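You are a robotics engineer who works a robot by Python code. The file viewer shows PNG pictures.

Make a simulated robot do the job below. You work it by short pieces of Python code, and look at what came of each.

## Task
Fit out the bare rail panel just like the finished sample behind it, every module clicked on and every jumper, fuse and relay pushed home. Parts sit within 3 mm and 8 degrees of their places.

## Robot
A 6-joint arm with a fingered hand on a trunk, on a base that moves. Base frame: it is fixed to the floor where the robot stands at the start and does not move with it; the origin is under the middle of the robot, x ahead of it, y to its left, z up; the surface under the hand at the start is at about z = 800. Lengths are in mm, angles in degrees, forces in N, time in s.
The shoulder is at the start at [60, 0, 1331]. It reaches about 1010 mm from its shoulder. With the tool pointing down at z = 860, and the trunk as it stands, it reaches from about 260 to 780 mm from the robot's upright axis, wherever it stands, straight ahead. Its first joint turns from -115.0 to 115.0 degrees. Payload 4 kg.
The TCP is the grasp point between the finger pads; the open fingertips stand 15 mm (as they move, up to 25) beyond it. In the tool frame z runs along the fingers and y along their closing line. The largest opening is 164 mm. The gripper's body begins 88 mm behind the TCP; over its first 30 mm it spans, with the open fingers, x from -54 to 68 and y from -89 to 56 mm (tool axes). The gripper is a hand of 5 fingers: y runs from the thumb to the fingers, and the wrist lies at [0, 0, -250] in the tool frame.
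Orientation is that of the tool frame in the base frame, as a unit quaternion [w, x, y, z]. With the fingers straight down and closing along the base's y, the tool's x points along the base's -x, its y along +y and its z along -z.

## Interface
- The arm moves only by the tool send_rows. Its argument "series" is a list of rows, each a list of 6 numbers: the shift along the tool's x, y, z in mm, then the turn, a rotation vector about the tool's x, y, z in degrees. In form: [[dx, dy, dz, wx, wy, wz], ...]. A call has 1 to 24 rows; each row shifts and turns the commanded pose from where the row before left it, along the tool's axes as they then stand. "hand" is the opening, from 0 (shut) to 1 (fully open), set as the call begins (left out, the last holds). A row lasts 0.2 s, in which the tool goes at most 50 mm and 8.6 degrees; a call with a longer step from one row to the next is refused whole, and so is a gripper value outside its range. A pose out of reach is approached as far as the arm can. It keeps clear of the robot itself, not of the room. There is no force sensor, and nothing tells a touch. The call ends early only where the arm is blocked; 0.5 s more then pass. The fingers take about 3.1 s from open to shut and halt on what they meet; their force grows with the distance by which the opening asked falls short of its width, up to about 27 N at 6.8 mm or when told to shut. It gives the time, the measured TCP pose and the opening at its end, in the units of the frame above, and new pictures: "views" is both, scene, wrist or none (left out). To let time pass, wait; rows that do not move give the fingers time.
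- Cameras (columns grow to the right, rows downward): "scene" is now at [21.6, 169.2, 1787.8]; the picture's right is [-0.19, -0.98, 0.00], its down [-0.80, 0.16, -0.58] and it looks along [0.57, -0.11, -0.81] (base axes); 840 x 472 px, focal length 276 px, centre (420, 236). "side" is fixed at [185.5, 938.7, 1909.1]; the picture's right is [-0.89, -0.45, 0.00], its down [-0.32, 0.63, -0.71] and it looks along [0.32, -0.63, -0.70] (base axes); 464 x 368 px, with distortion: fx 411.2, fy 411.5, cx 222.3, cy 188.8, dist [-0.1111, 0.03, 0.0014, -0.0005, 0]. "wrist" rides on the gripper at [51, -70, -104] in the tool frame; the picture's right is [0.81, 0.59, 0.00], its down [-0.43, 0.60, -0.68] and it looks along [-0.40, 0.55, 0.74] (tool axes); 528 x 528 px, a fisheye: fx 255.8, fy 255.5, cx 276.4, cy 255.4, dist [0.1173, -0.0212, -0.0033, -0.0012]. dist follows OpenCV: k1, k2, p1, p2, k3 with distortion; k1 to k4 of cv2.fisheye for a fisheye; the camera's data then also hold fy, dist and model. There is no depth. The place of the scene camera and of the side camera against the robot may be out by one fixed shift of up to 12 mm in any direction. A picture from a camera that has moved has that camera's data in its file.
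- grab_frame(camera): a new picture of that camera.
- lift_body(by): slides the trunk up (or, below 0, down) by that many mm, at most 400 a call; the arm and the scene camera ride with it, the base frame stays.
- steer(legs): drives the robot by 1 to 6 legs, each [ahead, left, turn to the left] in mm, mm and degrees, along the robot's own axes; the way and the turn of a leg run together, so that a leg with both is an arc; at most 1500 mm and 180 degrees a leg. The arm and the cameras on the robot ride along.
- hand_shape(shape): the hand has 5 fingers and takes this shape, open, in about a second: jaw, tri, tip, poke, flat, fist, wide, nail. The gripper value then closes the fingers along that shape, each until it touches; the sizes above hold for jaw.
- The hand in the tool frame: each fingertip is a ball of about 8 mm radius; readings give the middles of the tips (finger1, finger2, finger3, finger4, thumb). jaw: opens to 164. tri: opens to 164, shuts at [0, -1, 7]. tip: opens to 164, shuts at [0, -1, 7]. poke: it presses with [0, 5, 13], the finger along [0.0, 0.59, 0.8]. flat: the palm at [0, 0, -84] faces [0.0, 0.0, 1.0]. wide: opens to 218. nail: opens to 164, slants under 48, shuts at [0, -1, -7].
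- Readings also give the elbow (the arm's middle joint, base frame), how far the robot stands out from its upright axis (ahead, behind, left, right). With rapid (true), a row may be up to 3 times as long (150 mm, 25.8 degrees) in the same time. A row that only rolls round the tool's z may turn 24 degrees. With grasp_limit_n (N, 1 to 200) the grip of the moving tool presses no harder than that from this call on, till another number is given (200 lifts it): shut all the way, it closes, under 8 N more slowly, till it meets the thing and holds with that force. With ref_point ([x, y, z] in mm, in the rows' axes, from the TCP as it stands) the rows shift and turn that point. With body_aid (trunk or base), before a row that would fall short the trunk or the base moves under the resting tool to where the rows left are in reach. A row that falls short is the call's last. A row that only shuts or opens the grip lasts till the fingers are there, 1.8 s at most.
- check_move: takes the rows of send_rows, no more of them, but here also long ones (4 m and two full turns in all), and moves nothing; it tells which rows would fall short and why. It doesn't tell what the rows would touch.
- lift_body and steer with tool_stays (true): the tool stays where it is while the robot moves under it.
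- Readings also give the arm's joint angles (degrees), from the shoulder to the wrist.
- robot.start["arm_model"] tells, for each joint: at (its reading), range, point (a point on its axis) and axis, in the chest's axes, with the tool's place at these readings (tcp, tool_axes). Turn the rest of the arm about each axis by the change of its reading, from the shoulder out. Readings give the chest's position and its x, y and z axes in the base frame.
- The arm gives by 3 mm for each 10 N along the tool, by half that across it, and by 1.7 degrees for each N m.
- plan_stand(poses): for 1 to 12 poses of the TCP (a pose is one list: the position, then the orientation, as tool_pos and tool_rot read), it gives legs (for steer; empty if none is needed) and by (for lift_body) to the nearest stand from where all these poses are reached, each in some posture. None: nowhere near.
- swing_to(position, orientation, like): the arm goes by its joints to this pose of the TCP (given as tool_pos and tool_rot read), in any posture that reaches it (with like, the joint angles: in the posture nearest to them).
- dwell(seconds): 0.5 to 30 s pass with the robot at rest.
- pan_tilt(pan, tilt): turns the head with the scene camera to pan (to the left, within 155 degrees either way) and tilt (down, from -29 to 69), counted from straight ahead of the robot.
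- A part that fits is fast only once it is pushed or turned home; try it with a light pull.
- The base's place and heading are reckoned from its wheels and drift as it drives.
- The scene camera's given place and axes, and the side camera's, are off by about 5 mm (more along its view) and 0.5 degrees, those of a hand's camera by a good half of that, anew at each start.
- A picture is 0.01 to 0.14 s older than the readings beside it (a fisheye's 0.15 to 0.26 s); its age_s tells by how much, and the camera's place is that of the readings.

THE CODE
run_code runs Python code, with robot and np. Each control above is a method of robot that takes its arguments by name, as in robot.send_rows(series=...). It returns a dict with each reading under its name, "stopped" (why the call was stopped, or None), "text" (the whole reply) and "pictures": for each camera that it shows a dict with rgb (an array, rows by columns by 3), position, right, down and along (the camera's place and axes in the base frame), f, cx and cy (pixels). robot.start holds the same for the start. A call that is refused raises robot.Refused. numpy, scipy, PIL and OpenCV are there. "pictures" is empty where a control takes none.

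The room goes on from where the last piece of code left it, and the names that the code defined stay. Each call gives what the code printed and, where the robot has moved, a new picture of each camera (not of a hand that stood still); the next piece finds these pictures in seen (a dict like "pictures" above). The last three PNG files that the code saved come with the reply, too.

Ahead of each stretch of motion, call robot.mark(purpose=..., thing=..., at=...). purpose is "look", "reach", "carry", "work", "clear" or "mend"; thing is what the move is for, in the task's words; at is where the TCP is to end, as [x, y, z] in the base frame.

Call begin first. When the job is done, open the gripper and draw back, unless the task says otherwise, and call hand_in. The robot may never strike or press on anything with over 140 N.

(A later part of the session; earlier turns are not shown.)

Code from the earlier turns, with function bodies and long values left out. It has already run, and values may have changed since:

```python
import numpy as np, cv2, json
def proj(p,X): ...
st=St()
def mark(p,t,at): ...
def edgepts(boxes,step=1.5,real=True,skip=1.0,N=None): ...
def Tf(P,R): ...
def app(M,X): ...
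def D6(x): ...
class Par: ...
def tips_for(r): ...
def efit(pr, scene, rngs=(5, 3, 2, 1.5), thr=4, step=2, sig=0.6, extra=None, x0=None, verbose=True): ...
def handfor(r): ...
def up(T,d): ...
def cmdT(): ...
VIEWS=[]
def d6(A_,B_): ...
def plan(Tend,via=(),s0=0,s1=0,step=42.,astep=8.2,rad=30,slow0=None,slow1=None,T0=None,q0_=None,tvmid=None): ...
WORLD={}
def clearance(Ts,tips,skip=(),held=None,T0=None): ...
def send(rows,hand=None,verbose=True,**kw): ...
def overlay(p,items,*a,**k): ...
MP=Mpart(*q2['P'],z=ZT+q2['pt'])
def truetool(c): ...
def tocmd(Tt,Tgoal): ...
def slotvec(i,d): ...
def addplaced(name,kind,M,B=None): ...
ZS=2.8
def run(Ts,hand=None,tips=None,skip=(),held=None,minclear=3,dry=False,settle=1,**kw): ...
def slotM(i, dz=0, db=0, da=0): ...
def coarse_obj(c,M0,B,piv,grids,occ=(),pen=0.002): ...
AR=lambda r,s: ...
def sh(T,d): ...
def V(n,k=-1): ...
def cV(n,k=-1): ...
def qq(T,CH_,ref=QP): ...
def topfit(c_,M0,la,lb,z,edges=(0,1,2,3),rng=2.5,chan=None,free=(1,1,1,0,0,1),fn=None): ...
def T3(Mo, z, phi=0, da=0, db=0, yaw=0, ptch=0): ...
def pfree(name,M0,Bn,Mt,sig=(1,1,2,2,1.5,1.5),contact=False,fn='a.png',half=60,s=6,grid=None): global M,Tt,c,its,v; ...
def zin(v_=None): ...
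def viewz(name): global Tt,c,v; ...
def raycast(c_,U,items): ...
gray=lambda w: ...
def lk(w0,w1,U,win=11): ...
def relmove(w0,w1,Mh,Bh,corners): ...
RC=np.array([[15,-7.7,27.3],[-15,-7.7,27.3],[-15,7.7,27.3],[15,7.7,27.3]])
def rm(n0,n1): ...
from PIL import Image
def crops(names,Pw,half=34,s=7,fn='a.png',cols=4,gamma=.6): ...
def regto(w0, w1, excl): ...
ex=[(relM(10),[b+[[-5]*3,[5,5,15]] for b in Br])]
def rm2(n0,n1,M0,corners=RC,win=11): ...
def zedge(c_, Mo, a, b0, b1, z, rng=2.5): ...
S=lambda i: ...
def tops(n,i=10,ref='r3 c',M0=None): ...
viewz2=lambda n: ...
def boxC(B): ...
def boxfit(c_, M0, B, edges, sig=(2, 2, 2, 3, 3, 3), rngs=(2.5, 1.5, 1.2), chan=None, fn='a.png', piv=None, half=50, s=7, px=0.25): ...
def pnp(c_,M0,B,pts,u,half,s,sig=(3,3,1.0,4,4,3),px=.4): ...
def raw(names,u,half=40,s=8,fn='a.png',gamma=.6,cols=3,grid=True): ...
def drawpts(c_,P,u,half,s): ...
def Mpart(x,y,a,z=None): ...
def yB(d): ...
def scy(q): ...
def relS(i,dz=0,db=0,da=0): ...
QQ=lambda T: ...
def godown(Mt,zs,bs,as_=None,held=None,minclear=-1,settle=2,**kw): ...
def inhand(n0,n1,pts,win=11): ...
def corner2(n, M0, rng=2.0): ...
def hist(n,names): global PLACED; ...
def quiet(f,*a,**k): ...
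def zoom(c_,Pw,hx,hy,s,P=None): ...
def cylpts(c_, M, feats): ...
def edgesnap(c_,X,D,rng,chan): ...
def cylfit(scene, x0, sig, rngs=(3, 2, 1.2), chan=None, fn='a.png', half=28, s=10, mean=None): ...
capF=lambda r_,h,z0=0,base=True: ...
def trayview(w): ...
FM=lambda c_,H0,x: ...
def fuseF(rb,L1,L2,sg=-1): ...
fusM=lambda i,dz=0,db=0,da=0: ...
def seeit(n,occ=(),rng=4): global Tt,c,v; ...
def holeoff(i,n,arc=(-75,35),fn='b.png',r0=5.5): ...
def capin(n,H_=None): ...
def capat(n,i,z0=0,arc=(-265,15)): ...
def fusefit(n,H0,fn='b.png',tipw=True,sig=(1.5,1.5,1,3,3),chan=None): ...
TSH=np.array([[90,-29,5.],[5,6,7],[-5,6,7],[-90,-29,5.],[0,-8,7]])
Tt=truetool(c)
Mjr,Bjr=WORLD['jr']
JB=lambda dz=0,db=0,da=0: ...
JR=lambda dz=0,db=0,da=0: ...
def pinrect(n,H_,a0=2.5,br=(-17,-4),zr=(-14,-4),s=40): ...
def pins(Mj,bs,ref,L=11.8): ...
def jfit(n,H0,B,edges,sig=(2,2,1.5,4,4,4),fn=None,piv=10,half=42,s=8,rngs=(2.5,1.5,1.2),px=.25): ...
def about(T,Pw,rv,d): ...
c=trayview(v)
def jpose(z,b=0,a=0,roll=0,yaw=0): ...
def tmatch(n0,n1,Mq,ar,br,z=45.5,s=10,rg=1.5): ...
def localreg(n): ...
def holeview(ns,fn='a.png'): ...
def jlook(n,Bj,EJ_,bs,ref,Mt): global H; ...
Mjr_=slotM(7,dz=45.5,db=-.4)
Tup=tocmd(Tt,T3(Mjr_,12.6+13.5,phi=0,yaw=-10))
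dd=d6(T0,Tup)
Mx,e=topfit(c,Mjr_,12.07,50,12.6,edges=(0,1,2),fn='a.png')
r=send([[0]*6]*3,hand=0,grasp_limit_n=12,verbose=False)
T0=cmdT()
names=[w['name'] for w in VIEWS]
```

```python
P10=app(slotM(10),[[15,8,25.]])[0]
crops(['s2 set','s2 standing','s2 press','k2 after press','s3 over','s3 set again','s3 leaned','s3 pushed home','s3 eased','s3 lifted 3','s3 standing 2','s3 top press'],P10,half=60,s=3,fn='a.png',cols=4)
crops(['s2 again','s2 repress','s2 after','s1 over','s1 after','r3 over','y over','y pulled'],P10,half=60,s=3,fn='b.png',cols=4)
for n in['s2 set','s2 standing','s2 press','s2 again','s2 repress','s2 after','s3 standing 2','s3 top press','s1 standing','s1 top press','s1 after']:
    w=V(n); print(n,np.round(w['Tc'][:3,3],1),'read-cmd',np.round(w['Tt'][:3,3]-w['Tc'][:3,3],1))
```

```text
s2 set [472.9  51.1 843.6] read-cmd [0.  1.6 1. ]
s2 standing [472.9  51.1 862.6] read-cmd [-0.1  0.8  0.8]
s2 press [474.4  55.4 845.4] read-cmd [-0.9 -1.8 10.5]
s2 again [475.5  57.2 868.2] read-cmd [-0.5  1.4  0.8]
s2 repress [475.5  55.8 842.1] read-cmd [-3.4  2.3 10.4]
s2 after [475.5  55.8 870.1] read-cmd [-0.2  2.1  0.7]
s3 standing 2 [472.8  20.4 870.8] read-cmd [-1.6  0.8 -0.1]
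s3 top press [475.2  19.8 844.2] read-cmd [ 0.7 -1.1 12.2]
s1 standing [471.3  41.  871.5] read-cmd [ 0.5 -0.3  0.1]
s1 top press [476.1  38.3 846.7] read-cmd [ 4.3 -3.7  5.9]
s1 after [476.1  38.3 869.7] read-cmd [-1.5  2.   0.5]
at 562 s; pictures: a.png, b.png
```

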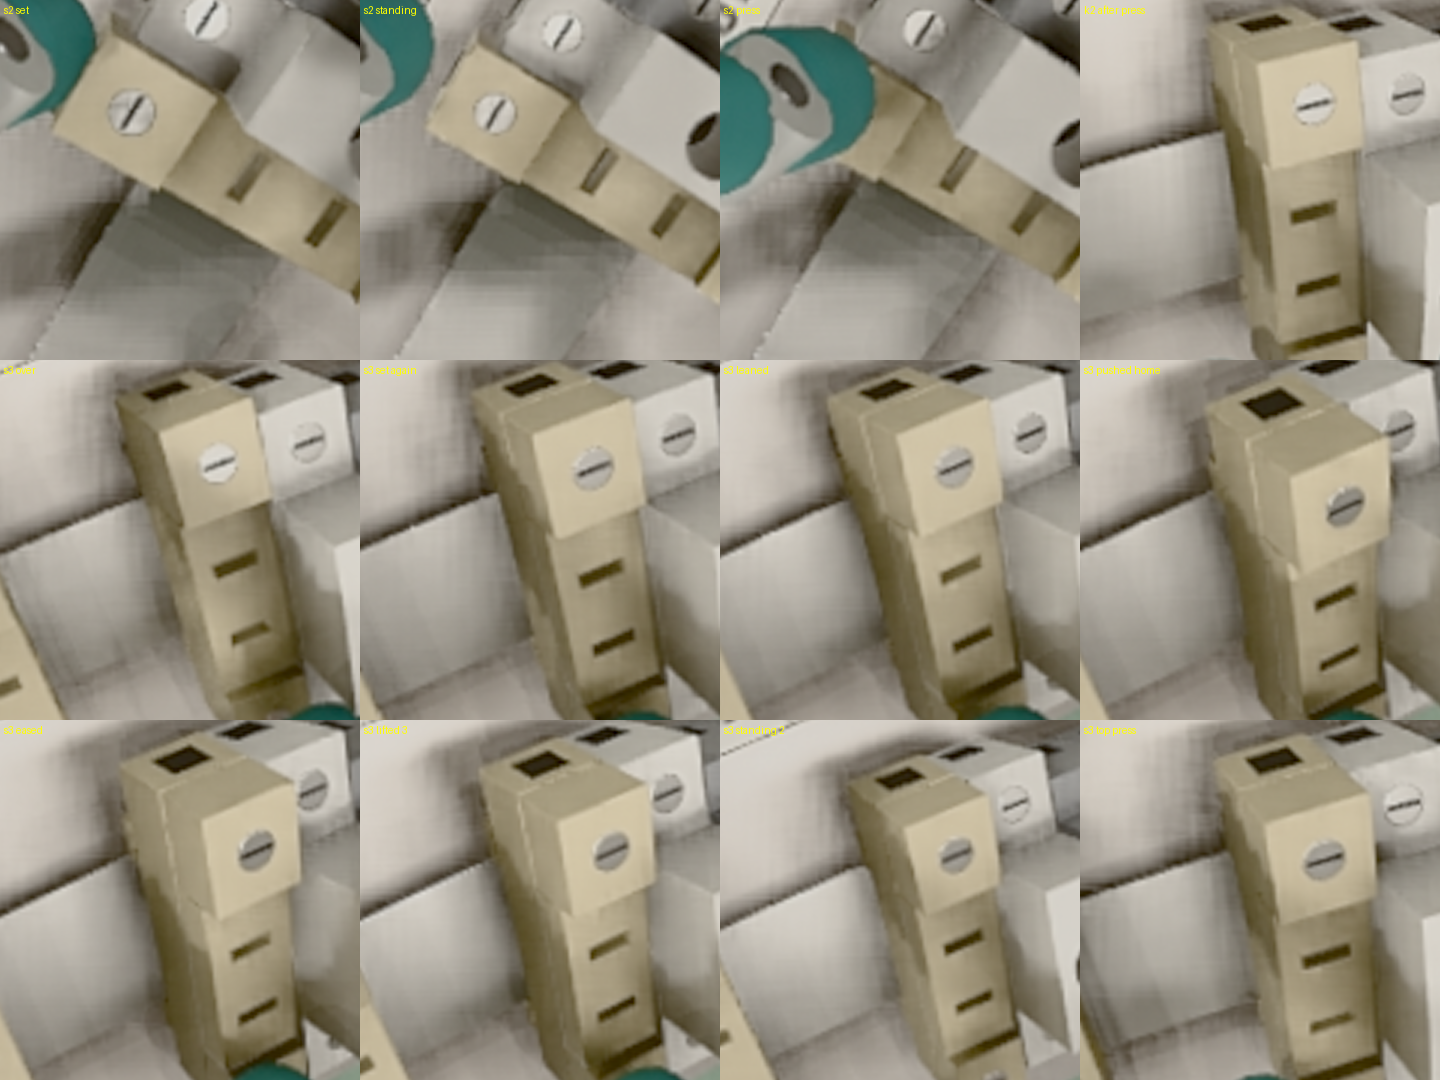

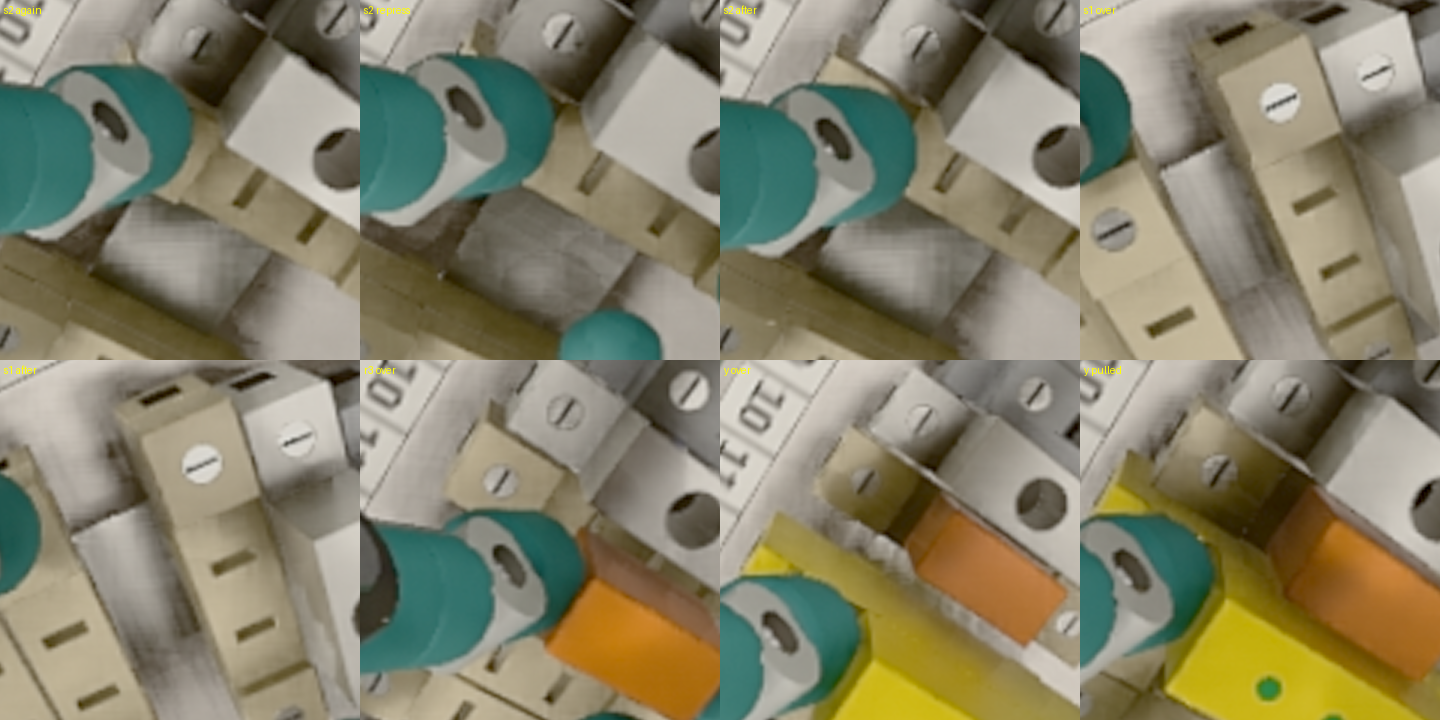

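```python
Bs=WORLD['s2'][1]; M10=WORLD['s2'][0]
for n in['s3 set again','s3 leaned','s3 pushed home','s3 eased','s3 lifted 3']:
    w=V(n); cc=cV(n); Tq=truetool(cc); print(n,'cmd',np.round(w['Tc'][:3,3],1),'true-cmd',np.round(Tq[:3,3]-w['Tc'][:3,3],1),'rot',np.round(d6(w['Tc'],Tq)[3:],1),'f1 tool',w['tips'][0].tolist(),'f1 in s2',app(np.linalg.inv(M10)@Tq,w['tips'][:1]).round(1).tolist(),'f4',w['tips'][3].tolist())
ims=[np.asarray(V(n)['rgb']).astype(np.uint8) for n in('s3 leaned','s3 pushed home')]
Image.fromarray(np.hstack(ims)).resize((1584,792),Image.BICUBIC).save('a.png')
```

```text
s3 set again cmd [473.4  23.5 844.6] true-cmd [-3.  -1.   3.5] rot [-0.5 -0.3  0.2] f1 tool [104.0, -34.1, -3.5] f1 in s2 [[66.9, -40.8, 65.6]] f4 [-107.6, -35.1, -5.4]
s3 leaned cmd [472.9  22.8 847.2] true-cmd [-2.9 -0.8  1.1] rot [-0.2 -0.3 -0.1] f1 tool [104.0, -34.1, -3.5] f1 in s2 [[67.6, -37.5, 72.9]] f4 [-107.6, -35.1, -5.4]
s3 pushed home cmd [472.6  23.5 832.5] true-cmd [-3.2 -2.2 10.3] rot [-1.5  0.6  0.2] f1 tool [90.1, -29.5, 4.8] f1 in s2 [[58.9, -29.7, 53.3]] f4 [-96.2, -31.1, 2.5]
s3 eased cmd [472.9  22.  844.3] true-cmd [-3.1 -1.1  0.4] rot [-0.3 -0.3  0.1] f1 tool [103.7, -34.6, -4.1] f1 in s2 [[67.8, -35.7, 70.9]] f4 [-105.0, -33.9, -4.1]
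s3 lifted 3 cmd [472.6  22.8 850.3] true-cmd [-3.  -1.2 -0.4] rot [-0.3 -0.1  0. ] f1 tool [103.6, -32.2, -4.1] f1 in s2 [[65.7, -36.8, 76.5]] f4 [-103.9, -33.2, -3.1]
at 562 s; pictures: a.png
```

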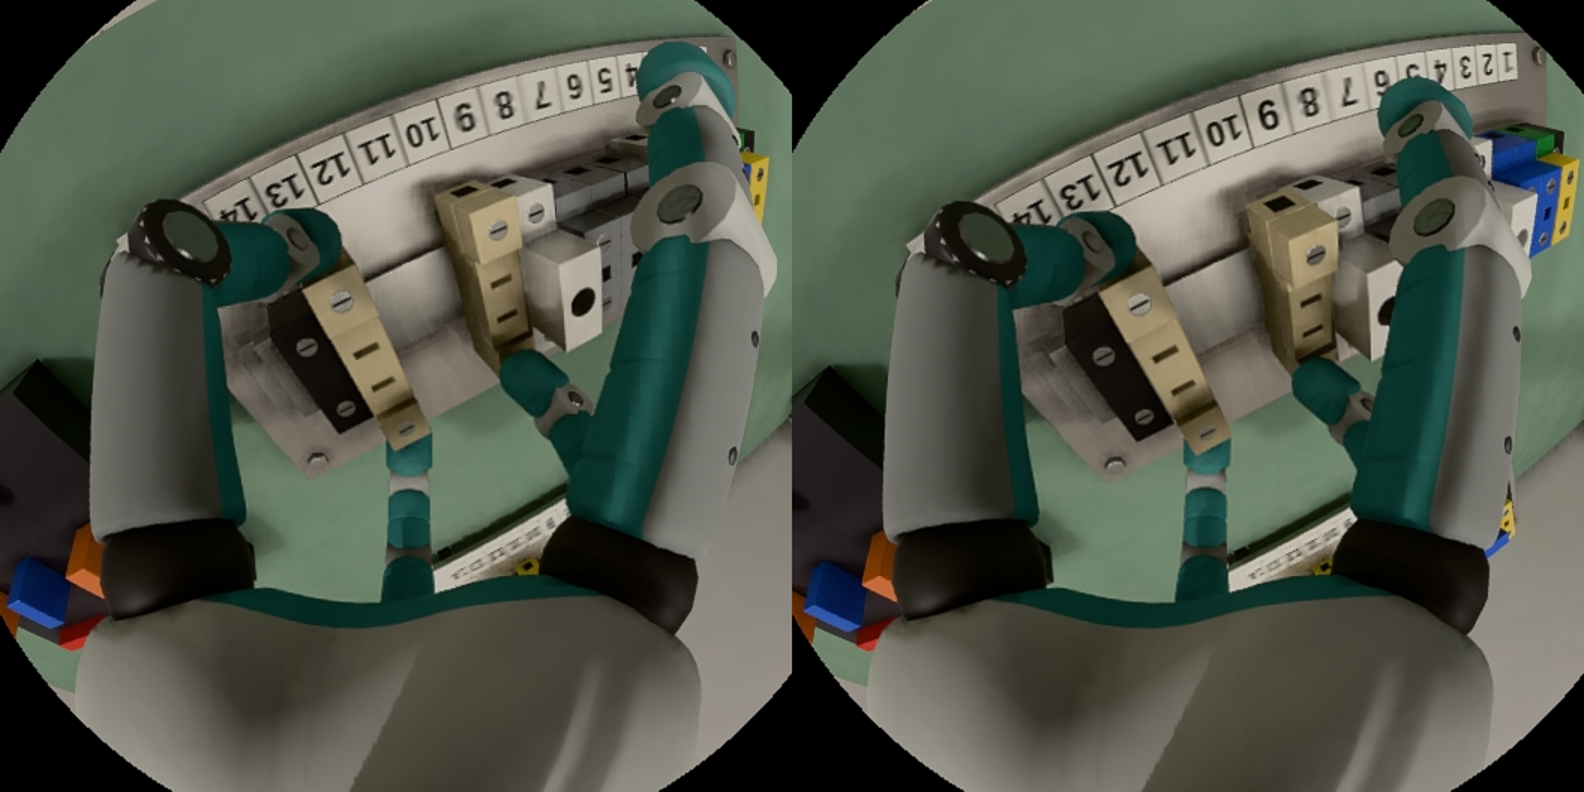

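```python
def sfit(n,M0,grid,fn=None):
    w=V(n); cc=cV(n); piv=np.array([0,0,5.]); off=Tf(piv,np.eye(3)); offi=np.linalg.inv(off)
    others=[(WORLD[k][0],WORLD[k][1]) for k in('w1',)]
    M1,g=coarse_obj(cc,M0,Bs,piv,grid,occ=others)
    pr=Par(); pr.add('h',np.zeros(6),(3,1,4,3,10,2))
    q=efit(pr,lambda q:[(cc,[(M0@off@D6(q['h'])@offi,Bs)],others)],(2.5,2,1.5),thr=2.0,step=1.2,x0=g.copy(),verbose=False)
    print(n,q['h'].round(2),'sd',q['_sd']['h'].round(2),'mad %.2f'%q['_mad']); Mq=M0@off@D6(q['h'])@offi
    if fn:
        u=proj(cc,app(Mq,[[10,0,20.]]))[0]; overlay(cc,[(Mq,Bs)],fn,5,bx=tuple(int(a) for a in np.clip(np.r_[u-70,u+70],0,528)),gamma=.7,both=True)
    return Mq
G0=[AR(3,1),[0],np.arange(-1,6.1,1),[0],np.arange(-14,2.1,1.),[0]]
for n in['s2 standing','k2 after press','s3 over','s3 leaned','s3 pushed home','s3 eased','s3 lifted 3','s3 standing 2','s3 top press','s1 over','s1 after']:
    sfit(n,M10,G0,{'s3 eased':'a.png','s3 standing 2':'b.png'}.get(n))
```

```text
s2 standing [-0.27  0.37  2.47  1.66  0.79  0.02] sd [0.25 0.28 0.35 0.58 0.38 0.1 ] mad 0.19
k2 after press [-0.19 -0.74  0.3  -0.34 -0.01 -0.2 ] sd [0.12 0.07 0.15 0.14 0.13 0.08] mad 0.23
s3 over [ 0.61 -0.4   1.01 -0.2  -1.   -0.26] sd [0.18 0.07 0.21 0.15 0.19 0.08] mad 0.23
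s3 leaned [-0.38 -0.84  0.88 -0.28 -2.58 -0.49] sd [0.11 0.08 0.15 0.14 0.13 0.08] mad 0.20
s3 pushed home [ -1.05  -0.89   3.44  -0.28 -10.36  -0.5 ] sd [0.13 0.08 0.16 0.14 0.12 0.08] mad 0.19
s3 eased [-0.98 -1.    2.33  0.01 -8.01 -0.55] sd [0.13 0.08 0.16 0.14 0.12 0.09] mad 0.19
s3 lifted 3 [-1.14 -0.98  2.12 -0.12 -7.84 -0.59] sd [0.14 0.09 0.17 0.14 0.13 0.09] mad 0.23
s3 standing 2 [-0.8  -0.82  2.42 -0.43 -8.14 -0.45] sd [0.15 0.09 0.21 0.16 0.14 0.08] mad 0.17
s3 top press [-0.74 -0.43  2.66 -0.1  -7.91 -0.46] sd [0.12 0.06 0.16 0.14 0.12 0.07] mad 0.19
s1 over [-1.24 -0.16 -1.28 -0.04  0.85 -0.26] sd [0.16 0.05 0.2  0.13 0.18 0.07] mad 0.22
s1 after [-0.59 -0.01 -0.72 -0.08  0.17 -0.25] sd [0.18 0.05 0.23 0.13 0.22 0.08] mad 0.26
at 562 s; pictures: a.png, b.png
```

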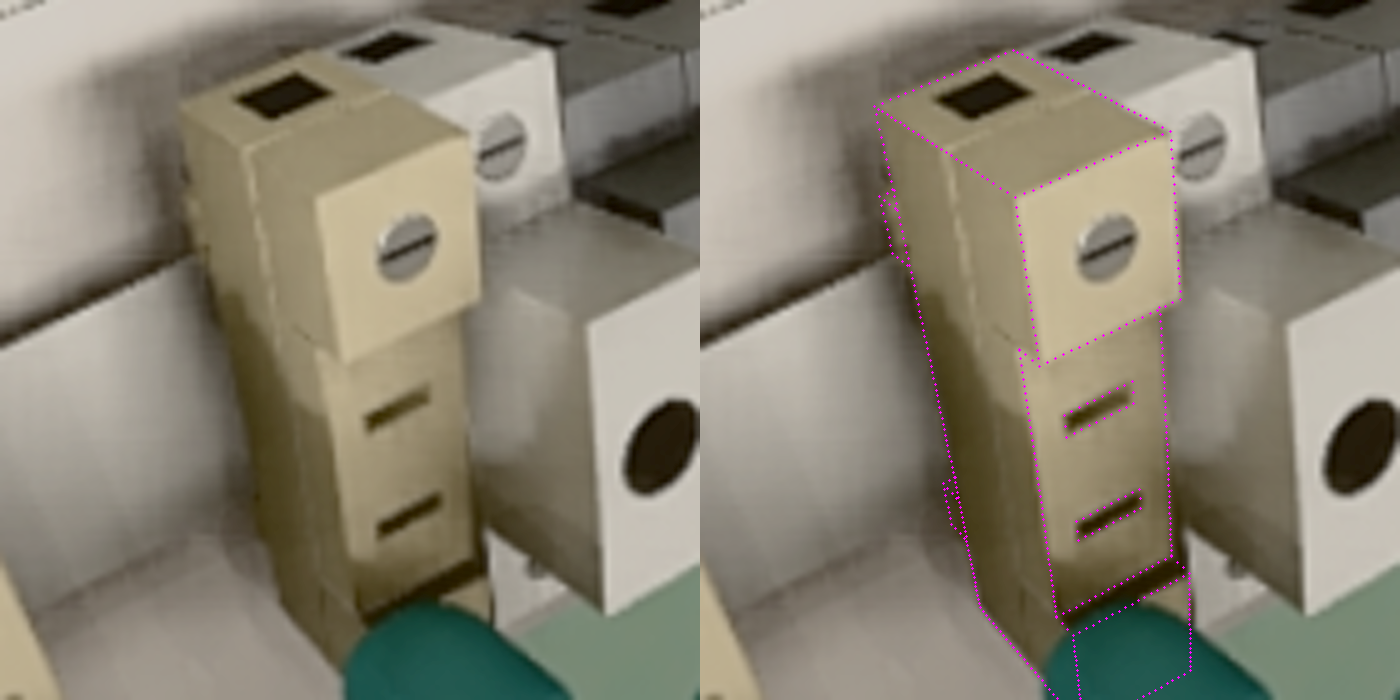

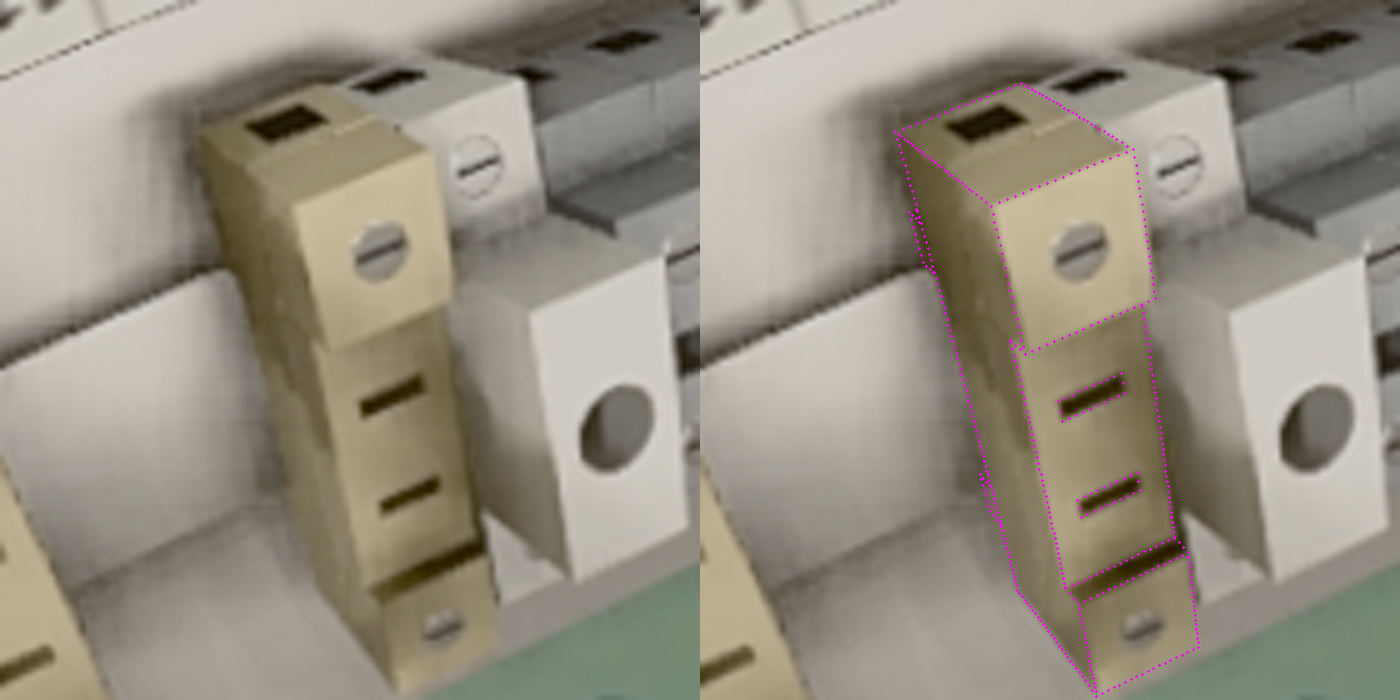

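```python
def TTh(Ms,a,b,z,r,yaw):
    # thumb tip's middle at (a,b,z) of the socket's frame, hand upright
    T=T3(Ms,z,yaw=yaw); p=app(T,[[0,-r,6.5]])[0]; return sh(T,app(Ms,[[a,b,z]])[0]-p)
RT=66.
SK={10:('s2',-2.2),12:('s1',2.2),13:('s3',0.)}
for yaw in(12,18,24):
  for i,(k,b) in SK.items():
    T=TTh(WORLD[k][0],35,b,32.8+8,RT,yaw); print(yaw,i,clearance([T],tips_for(RT),skip=(k,)),QQ(T))
print(WORLD['g2'][1])
```

```text
12 10 [(3.1, 'y', 'th', '1/1'), (3.6, 'w1', 'th', '1/1'), (6.9, 'b1', 'f1', '1/1'), (7.0, 'b2', 'f1', '1/1')] [14, 42, 124, 0, 14, -26]
12 12 [(3.4, 's3', 'th', '1/1'), (3.5, 'y', 'th', '1/1'), (4.7, 'w2', 'f1', '1/1'), (7.2, 'g2', 'f1', '1/1')] [20, 43, 122, 0, 15, -32]
12 13 [(5.0, 's1', 'th', '1/1'), (7.0, 'g1', 'f1', '1/1'), (7.2, 'g2', 'f1', '1/1'), (9.1, 'k2', 'th', '1/1')] [22, 43, 121, 0, 16, -34]
18 10 [(2.9, 'y', 'th', '1/1'), (3.6, 'w1', 'th', '1/1'), (12.1, 'r3', 'th', '1/1'), (16.2, 'b1', 'f1', '1/1')] [14, 42, 125, 0, 13, -31]
18 12 [(3.4, 's3', 'th', '1/1'), (3.5, 'y', 'th', '1/1'), (12.0, 'r2', 'th', '1/1'), (14.2, 'r1', 'th', '1/1')] [19, 43, 123, 0, 15, -37]
18 13 [(5.0, 's1', 'th', '1/1'), (9.1, 'k2', 'th', '1/1'), (12.0, 'r1', 'th', '1/1'), (14.4, 'r2', 'th', '1/1')] [21, 43, 122, 0, 15, -39]
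24 10 [(2.7, 'y', 'th', '1/1'), (3.6, 'w1', 'th', '1/1'), (12.1, 'r3', 'th', '1/1'), (17.0, 'w2', 'f2', '1/1')] [13, 42, 125, 0, 13, -37]
24 12 [(3.4, 's3', 'th', '1/1'), (3.5, 'y', 'th', '1/1'), (12.0, 'r2', 'th', '1/1'), (14.2, 'r1', 'th', '1/1')] [18, 42, 124, 0, 14, -42]
24 13 [(5.0, 's1', 'th', '1/1'), (9.1, 'k2', 'th', '1/1'), (12.0, 'r1', 'th', '1/1'), (14.4, 'r2', 'th', '1/1')] [21, 43, 123, 0, 15, -44]
[array([[-28.95,  -8.7 ,   5.  ],
       [ 28.95,   8.7 ,  31.5 ]]), array([[-26.3 ,  -8.45,   0.  ],
       [-18.6 ,   8.45,   5.  ]]), array([[18.6 , -8.45,  0.  ],
       [26.3 ,  8.45,  5.  ]]), array([[-20.15,  -8.7 ,  31.5 ],
       [ 20.15,   8.7 ,  45.5 ]]), array([[-3.1 , -3.1 , 45.5 ],
       [ 3.1 ,  3.1 , 45.53]])]
at 562 s; pictures: none, as the robot has not moved
```

```python
OFF=np.array([2.5,1.3,-.6])
Tq=lambda i,h:sh(TTh(WORLD[SK[i][0]][0],35,SK[i][1],32.8+9+h,RT,18),OFF)
mark('reach','relay socket 10',Tq(10,0)[:3,3])
run([up(cmdT(),11),up(cmdT(),25)],settle=0,minclear=-3,skip=('jr',),tips=TSH)
Ta=Tq(10,46); print(Ta[:3,3]-st.P)
Ts=plan(Ta,via=[(st.P+Ta[:3,3])/2+[0,0,5]],step=10,astep=3.4)
print(clearance(Ts,tips_for(30))[:2],clearance(Ts,tips_for(50))[:2])
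run(Ts,hand=handfor(RT),tips=tips_for(RT),settle=0,minclear=4,grasp_limit_n=200)
print(st.r['fingertips'])
run([Tq(10,32),Tq(10,18),Tq(10,9),Tq(10,5)],tips=tips_for(RT),settle=2,minclear=2)
seeit('t10 before'); print('thumb in socket',app(np.linalg.inv(M10)@Tt,st.r['fingertips']).round(1).tolist())
```

```text
2 rows; jmargin [102, 50, 14, 163, 65, 171] maxstep [0, 2, 1, 0, 2, 0] min|q6| 13 end [10, 32, 133, 1, 16, -1] | clear [(8.4, 'y', 'f4', '1/6'), (13.0, 'jb', 'f1', '1/6'), (13.3, 'fr', 'f3', '1/6')]
t 562.9 cmd [475.3 121.  905.9] err [-1.3 -0.3 -0.4] rot [-0.19 -0.13  0.09] grip 0.1 chest z 1251.9
[ 27.79136907 -31.50893517  -3.00682416]
[(11.5, 'fr', 'th', '25/25'), (20.4, 'y', 'th', '25/25')] [(14.0, 'fr', 'th', '25/25'), (15.4, 'y', 'th', '25/25')]
9 rows; jmargin [99, 50, 15, 163, 62, 141] maxstep [0, 1, 1, 0, 1, 3] min|q6| 16 end [13, 34, 127, 0, 19, -31] | clear [(13.1, 'y', 'th', '27/27'), (24.7, 'fr', 'th', '27/27'), (26.5, 'r3', 'th', '27/27')]
t 565.3 cmd [503.1  89.5 902.9] err [-0.7 -1.2  0. ] rot [ 0.31  0.1  -0.16] grip 116.8 chest z 1253.7
[[110.9, -36.5, -8.5], [38.7, 53.8, 7.0], [-38.9, 53.9, 7.1], [-112.1, -35.5, -11.2], [-0.5, -66.1, 7.0]]
4 rows; jmargin [99, 55, 21, 164, 64, 141] maxstep [0, 3, 1, 1, 2, 1] min|q6| 14 end [13, 41, 125, 0, 14, -31] | clear [(4.7, 'y', 'th', '12/12'), (5.4, 's2', 'th', '12/12'), (7.2, 'w1', 'th', '9/12')]
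t 566.5 cmd [503.1  89.5 861.9] err [ 0.2 -0.5 -0.6] rot [ 0.26  0.   -0.32] grip 116.8 chest z 1253.7
t10 before true-cmd [-2.4 -1.7  0.6] reading [ 0.2 -0.5 -0.6] dv [-0.22 -2.37 -1.   -0.02 -0.11 -0.16] mad 0.29
thumb in socket [[41.0, -116.5, 61.8], [-67.2, -75.6, 46.4], [-91.2, -1.8, 46.3], [-28.6, 95.4, 64.3], [34.8, -1.4, 46.2]]
at 567 s; pictures: scene, wrist, side
```

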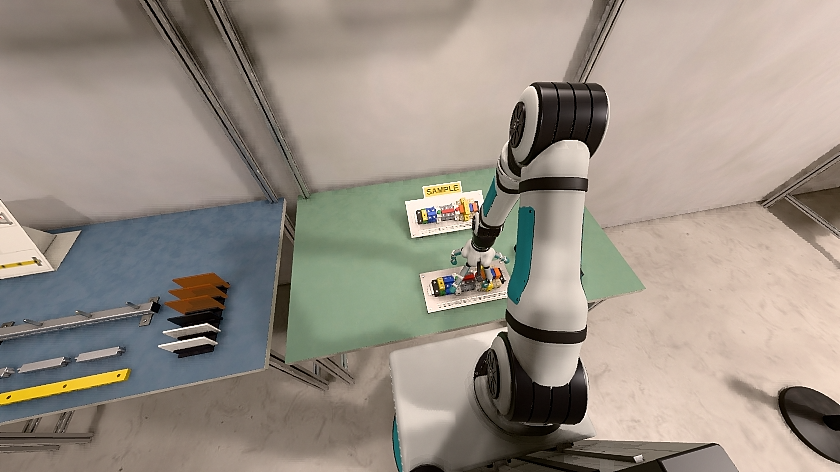

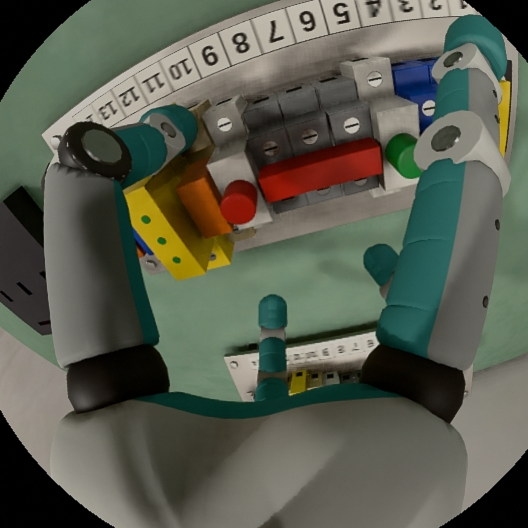

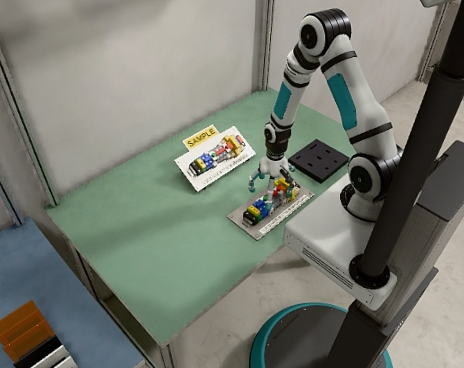

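```python
mark('work','relay socket 10',st.P+[0,0,-6.8])
T0=cmdT(); run([sh(T0,slotvec(10,[0,-.5,-4])),sh(T0,slotvec(10,[0,-.5,-6.8]))],settle=2,minclear=-4)
seeit('t10 on'); print('thumb in socket',app(np.linalg.inv(M10)@Tt,st.r['fingertips'])[4].round(1).tolist(),st.r['fingertips'][4])
print(RC, ex if 'ex' in globals() and len(str(ex))<50 else '')
def pair(n0,n1,Pw,fn='a.png',half=48,s=7):
    ims=[]
    for n in(n0,n1):
        cc=cV(n); P=np.vstack([app(WORLD[k][0],edgepts(WORLD[k][1],2,skip=0)[0]) for k in Pw[1]]); a=zoom(cc,Pw[0],half,half,s,P); ims.append((255*np.clip(a/255.,0,1)**.7).astype(np.uint8))
    Image.fromarray(np.hstack(ims)).save(fn)
pair('t10 before','t10 on',(app(M10,[[0,0,45.]])[0],['r3']))
ex=[WORLD['s2'],WORLD['r3']]; rm2('t10 before','t10 on',WORLD['r3'][0])
```

```text
2 rows; jmargin [99, 60, 23, 164, 67, 141] maxstep [0, 1, 1, 1, 1, 1] min|q6| 14 end [13, 42, 124, 0, 14, -31] | clear [(-1.9, 's2', 'th', '6/6'), (1.0, 'w1', 'th', '6/6'), (4.5, 'y', 'th', '6/6')]
t 567.4 cmd [503.1  90.  855.1] err [-1.6  0.3  1.5] rot [-0.16  0.72 -0.32] grip 116.7 chest z 1253.8
t10 on true-cmd [-2.6 -1.5  2.5] reading [-1.6  0.3  1.5] dv [-1.34 -1.92 -0.77 -0.27 -0.16 -0.18] mad 0.31
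thumb in socket [35.1, -2.1, 41.9] [-0.5, -66.1, 7.0]
[[ 15.   -7.7  27.3]
 [-15.   -7.7  27.3]
 [-15.    7.7  27.3]
 [ 15.    7.7  27.3]] 
t10 before -> t10 on n 174 res 0.07 hand moved [-0.24  0.64 -4.77] px vs fixed [[-0.4000000059604645, -0.5899999737739563], [-0.20000000298023224, -0.6000000238418579], [0.0, 0.10000000149011612], [-0.23999999463558197, 0.05000000074505806]] px per mm (a,b,z) [[-1.13, -2.07], [-2.1, 0.78], [-0.58, 1.09]]
at 567 s; pictures: scene, wrist, side, a.png
```

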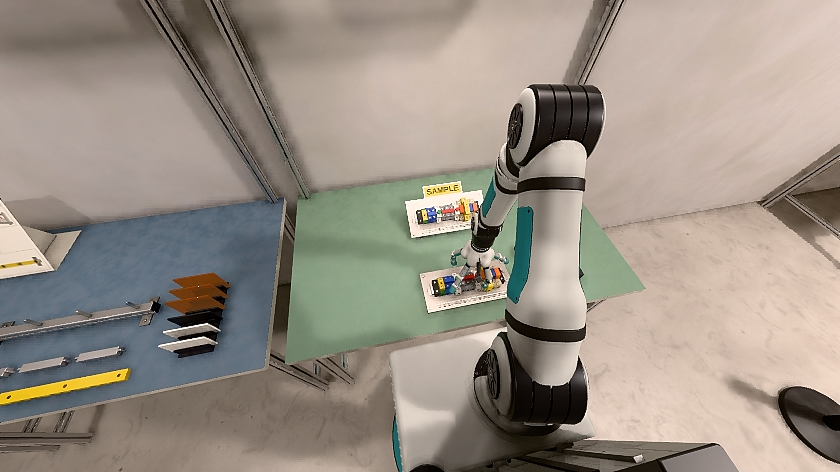

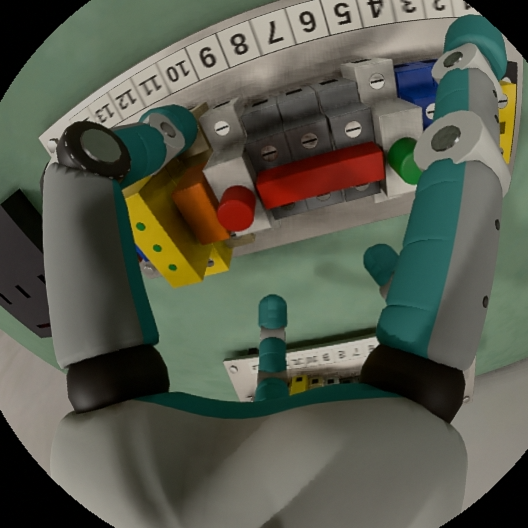

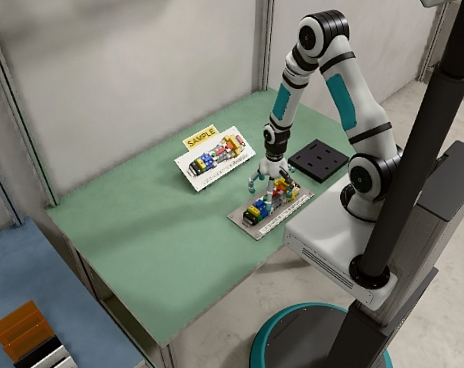

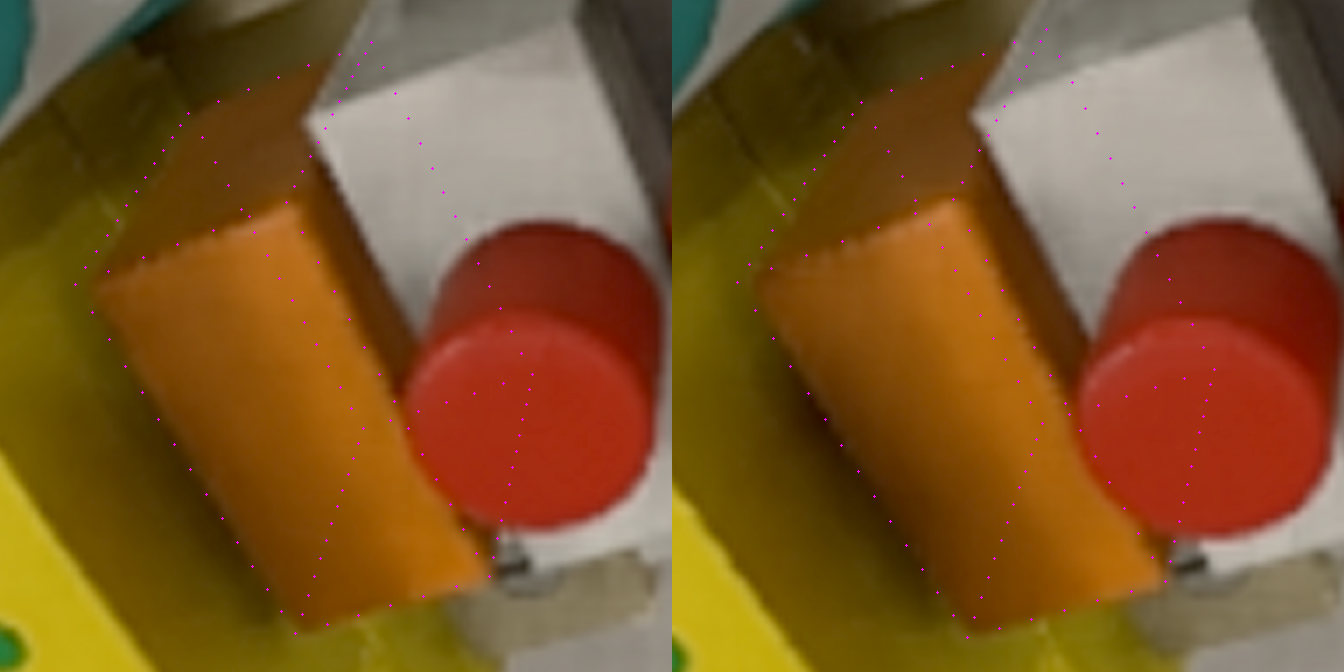

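```python
OFF=np.array([2.5,1.6,-.6])
mark('reach','relay socket 12',Tq(12,0)[:3,3])
o=slotvec(10,[1,0,0]); A,Bq_=Tq(10,0),Tq(12,0); mid=lambda f,h,a:sh(A,(Bq_[:3,3]-A[:3,3])*f+[0,0,h]+o*a)
run([mid(0,8,2),mid(0.1,19,7),mid(.5,22,8),mid(.9,19,7),mid(1,10,2),Tq(12,4.5)],tips=tips_for(RT),settle=2,minclear=-2)
seeit('t12 before'); M12=WORLD['s1'][0]; print('thumb in socket',app(np.linalg.inv(M12)@Tt,st.r['fingertips'])[4].round(1).tolist())
```

```text
6 rows; jmargin [93, 56, 20, 164, 65, 135] maxstep [2, 2, 2, 0, 1, 2] min|q6| 14 end [19, 42, 123, 0, 15, -37] | clear [(1.9, 's2', 'th', '1/18'), (1.9, 'y', 'th', '18/18'), (4.2, 'w1', 'th', '1/18')]
t 569.1 cmd [502.6  49.4 861.5] err [ 0.4 -1.  -0.6] rot [ 0.05  0.1  -0.32] grip 116.9 chest z 1253.7
t12 before true-cmd [-3.  -2.1  0.3] reading [ 0.4 -1.  -0.6] dv [-0.79 -3.28 -0.56 -0.05 -0.19 -0.2 ] mad 0.35
thumb in socket [35.5, 3.2, 45.5]
at 569 s; pictures: scene, wrist, side
```

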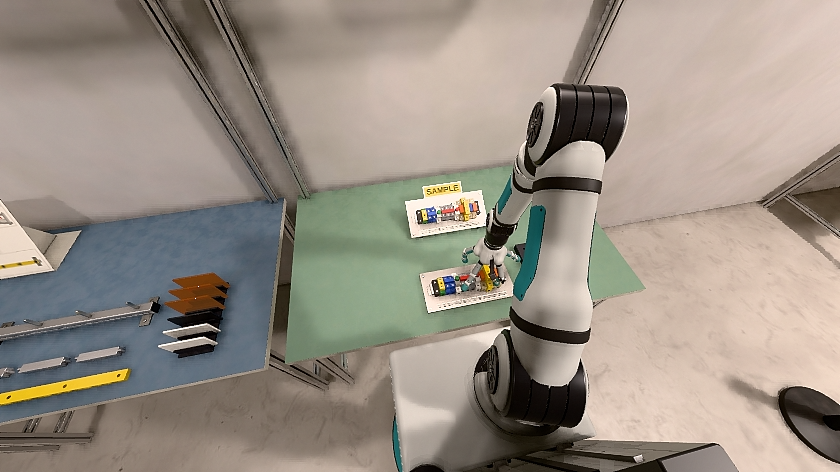

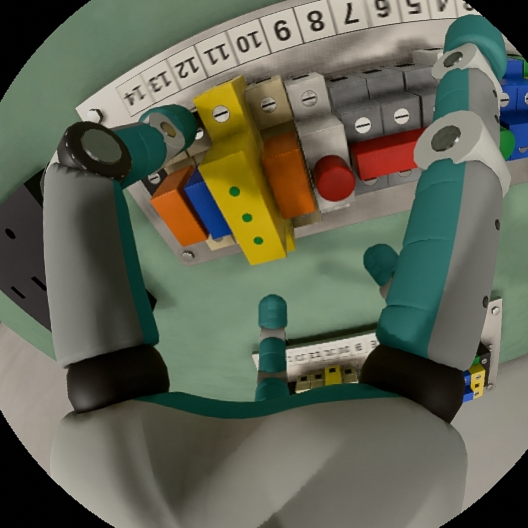

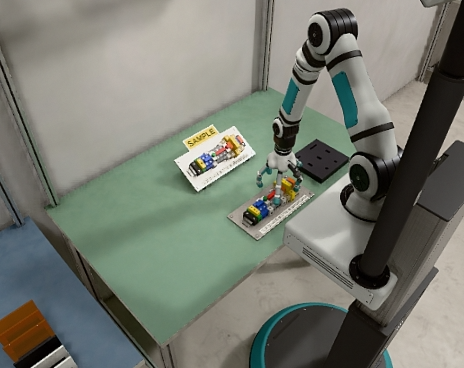

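```python
mark('work','relay socket 12',st.P+[0,0,-5.8])
T0=cmdT(); run([sh(T0,slotvec(10,[0,-.4,-3.4])),sh(T0,slotvec(10,[0,-.4,-5.8]))],settle=2,minclear=-4)
seeit('t12 on'); print('thumb in socket',app(np.linalg.inv(M12)@Tt,st.r['fingertips'])[4].round(1).tolist(),st.r['fingertips'][4])
pair('t12 before','t12 on',(app(M12,[[0,9,50.]])[0],['r2','r1']))
ex=[WORLD['s1'],WORLD['r2']]; rm2('t12 before','t12 on',WORLD['r2'][0],corners=RC[[2,3]])
```

```text
2 rows; jmargin [93, 60, 24, 164, 66, 135] maxstep [0, 1, 1, 1, 1, 1] min|q6| 15 end [19, 43, 122, 0, 15, -37] | clear [(-1.4, 's1', 'th', '6/6'), (1.5, 'y', 'th', '5/6'), (4.0, 's3', 'th', '6/6')]
t 570.0 cmd [502.6  49.8 855.7] err [ 0.1 -0.6  1.4] rot [-0.05  0.41 -0.16] grip 116.9 chest z 1253.7
t12 on true-cmd [-2.9 -2.1  2.5] reading [ 0.1 -0.6  1.4] dv [-0.94 -2.13 -0.47 -0.1  -0.27 -0.19] mad 0.35
thumb in socket [35.4, 2.8, 42.2] [-0.5, -66.1, 7.0]
t12 before -> t12 on n 167 res 0.06 hand moved [ 0.13  0.35 -3.63] px vs fixed [[0.2199999988079071, -0.5799999833106995], [0.05999999865889549, 0.07000000029802322]] px per mm (a,b,z) [[-0.96, -1.51], [-1.79, 0.51], [-0.39, 1.32]]
at 570 s; pictures: scene, wrist, side, a.png
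```

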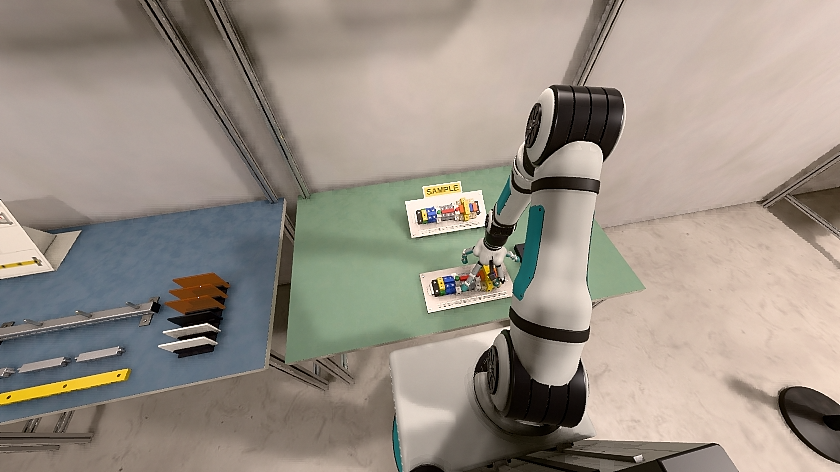

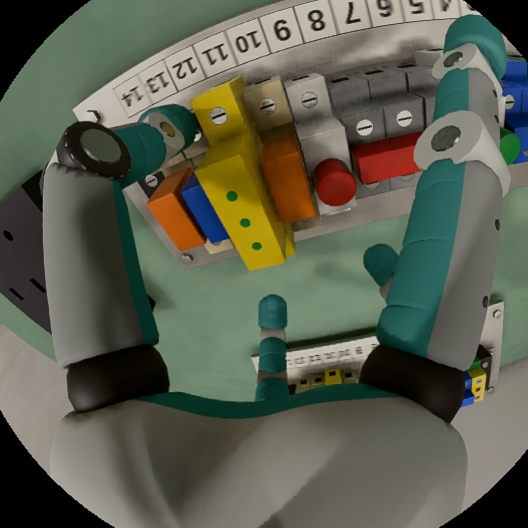

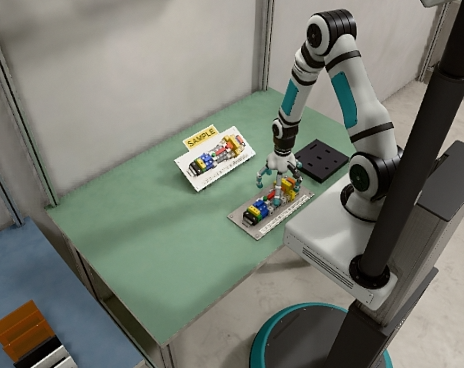

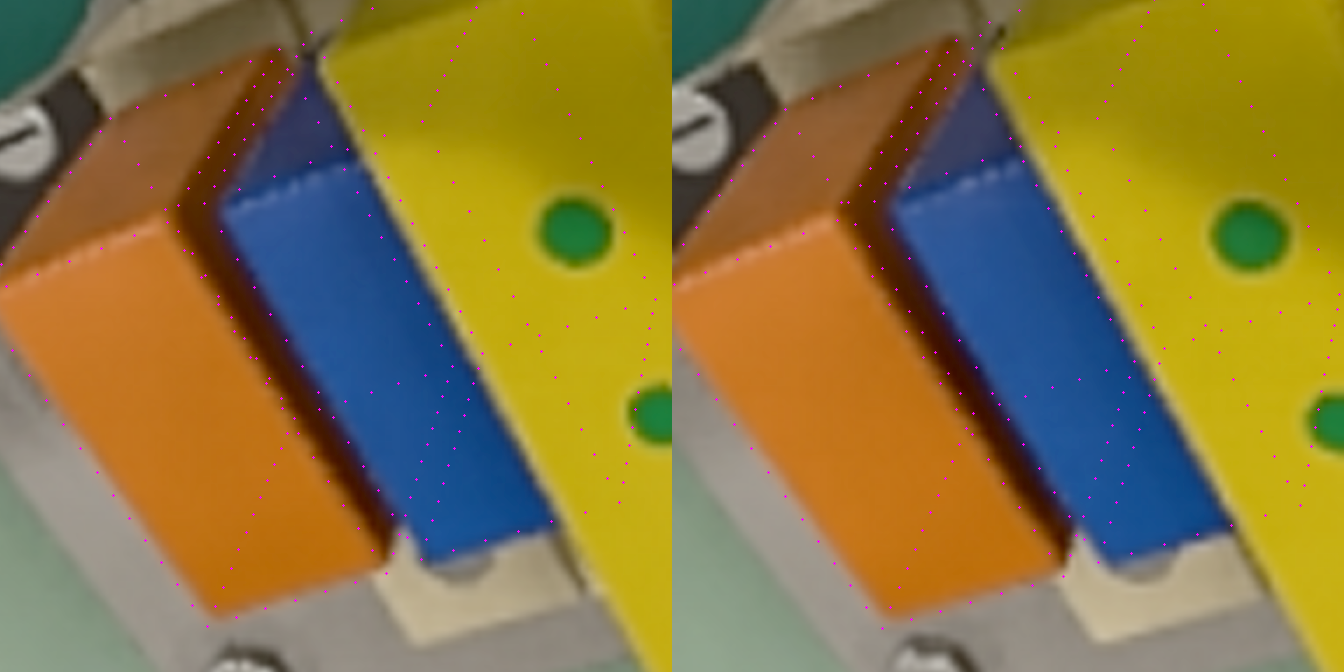

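```python
OFF=np.array([2.8,2.0,-.4]); M13=WORLD['s3'][0]
mark('work','relay socket 13',Tq(13,-1.6)[:3,3])
A,Bq_=Tq(12,0),Tq(13,0)
run([mid(0.1,4.5,0),mid(.55,7,0),mid(1,3.5,0),Tq(13,-1.6)],tips=tips_for(RT),settle=2,minclear=-4)
seeit('t13 on'); print('thumb in socket',app(np.linalg.inv(M13)@Tt,st.r['fingertips'])[4].round(1).tolist(),st.r['fingertips'][4])
pair('t12 on','t13 on',(app(M13,[[0,-6,50.]])[0],['r2','r1']))
ex=[WORLD['s3'],WORLD['r1']]; rm2('t12 on','t13 on',WORLD['r1'][0])
```

```text
4 rows; jmargin [91, 60, 24, 164, 65, 133] maxstep [1, 1, 1, 0, 1, 1] min|q6| 16 end [21, 43, 121, 0, 16, -39] | clear [(-1.0, 's3', 'th', '12/12'), (1.1, 's1', 'th', '1/12'), (2.0, 'y', 'th', '1/12')]
t 571.3 cmd [503.1  33.  855.6] err [-0.8 -1.   1.3] rot [-0.21  0.36  0.  ] grip 116.7 chest z 1253.8
t13 on true-cmd [-3.4 -2.6  2.4] reading [-0.8 -1.   1.3] dv [-0.93 -3.23 -0.38 -0.29 -0.07 -0.02] mad 0.33
thumb in socket [35.5, 1.1, 41.8] [-0.5, -66.1, 7.0]
t12 on -> t13 on n 124 res 0.13 hand moved [  0.06 -17.04   0.09] px vs fixed [[-0.7599999904632568, -0.17000000178813934], [1.840000033378601, 3.609999895095825], [51.36000061035156, 106.36000061035156], [-7.400000095367432, 3.3299999237060547]] px per mm (a,b,z) [[-1.11, -2.08], [-2.14, 0.77], [-0.54, 1.1]]
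at 571 s; pictures: scene, wrist, side, a.png
```

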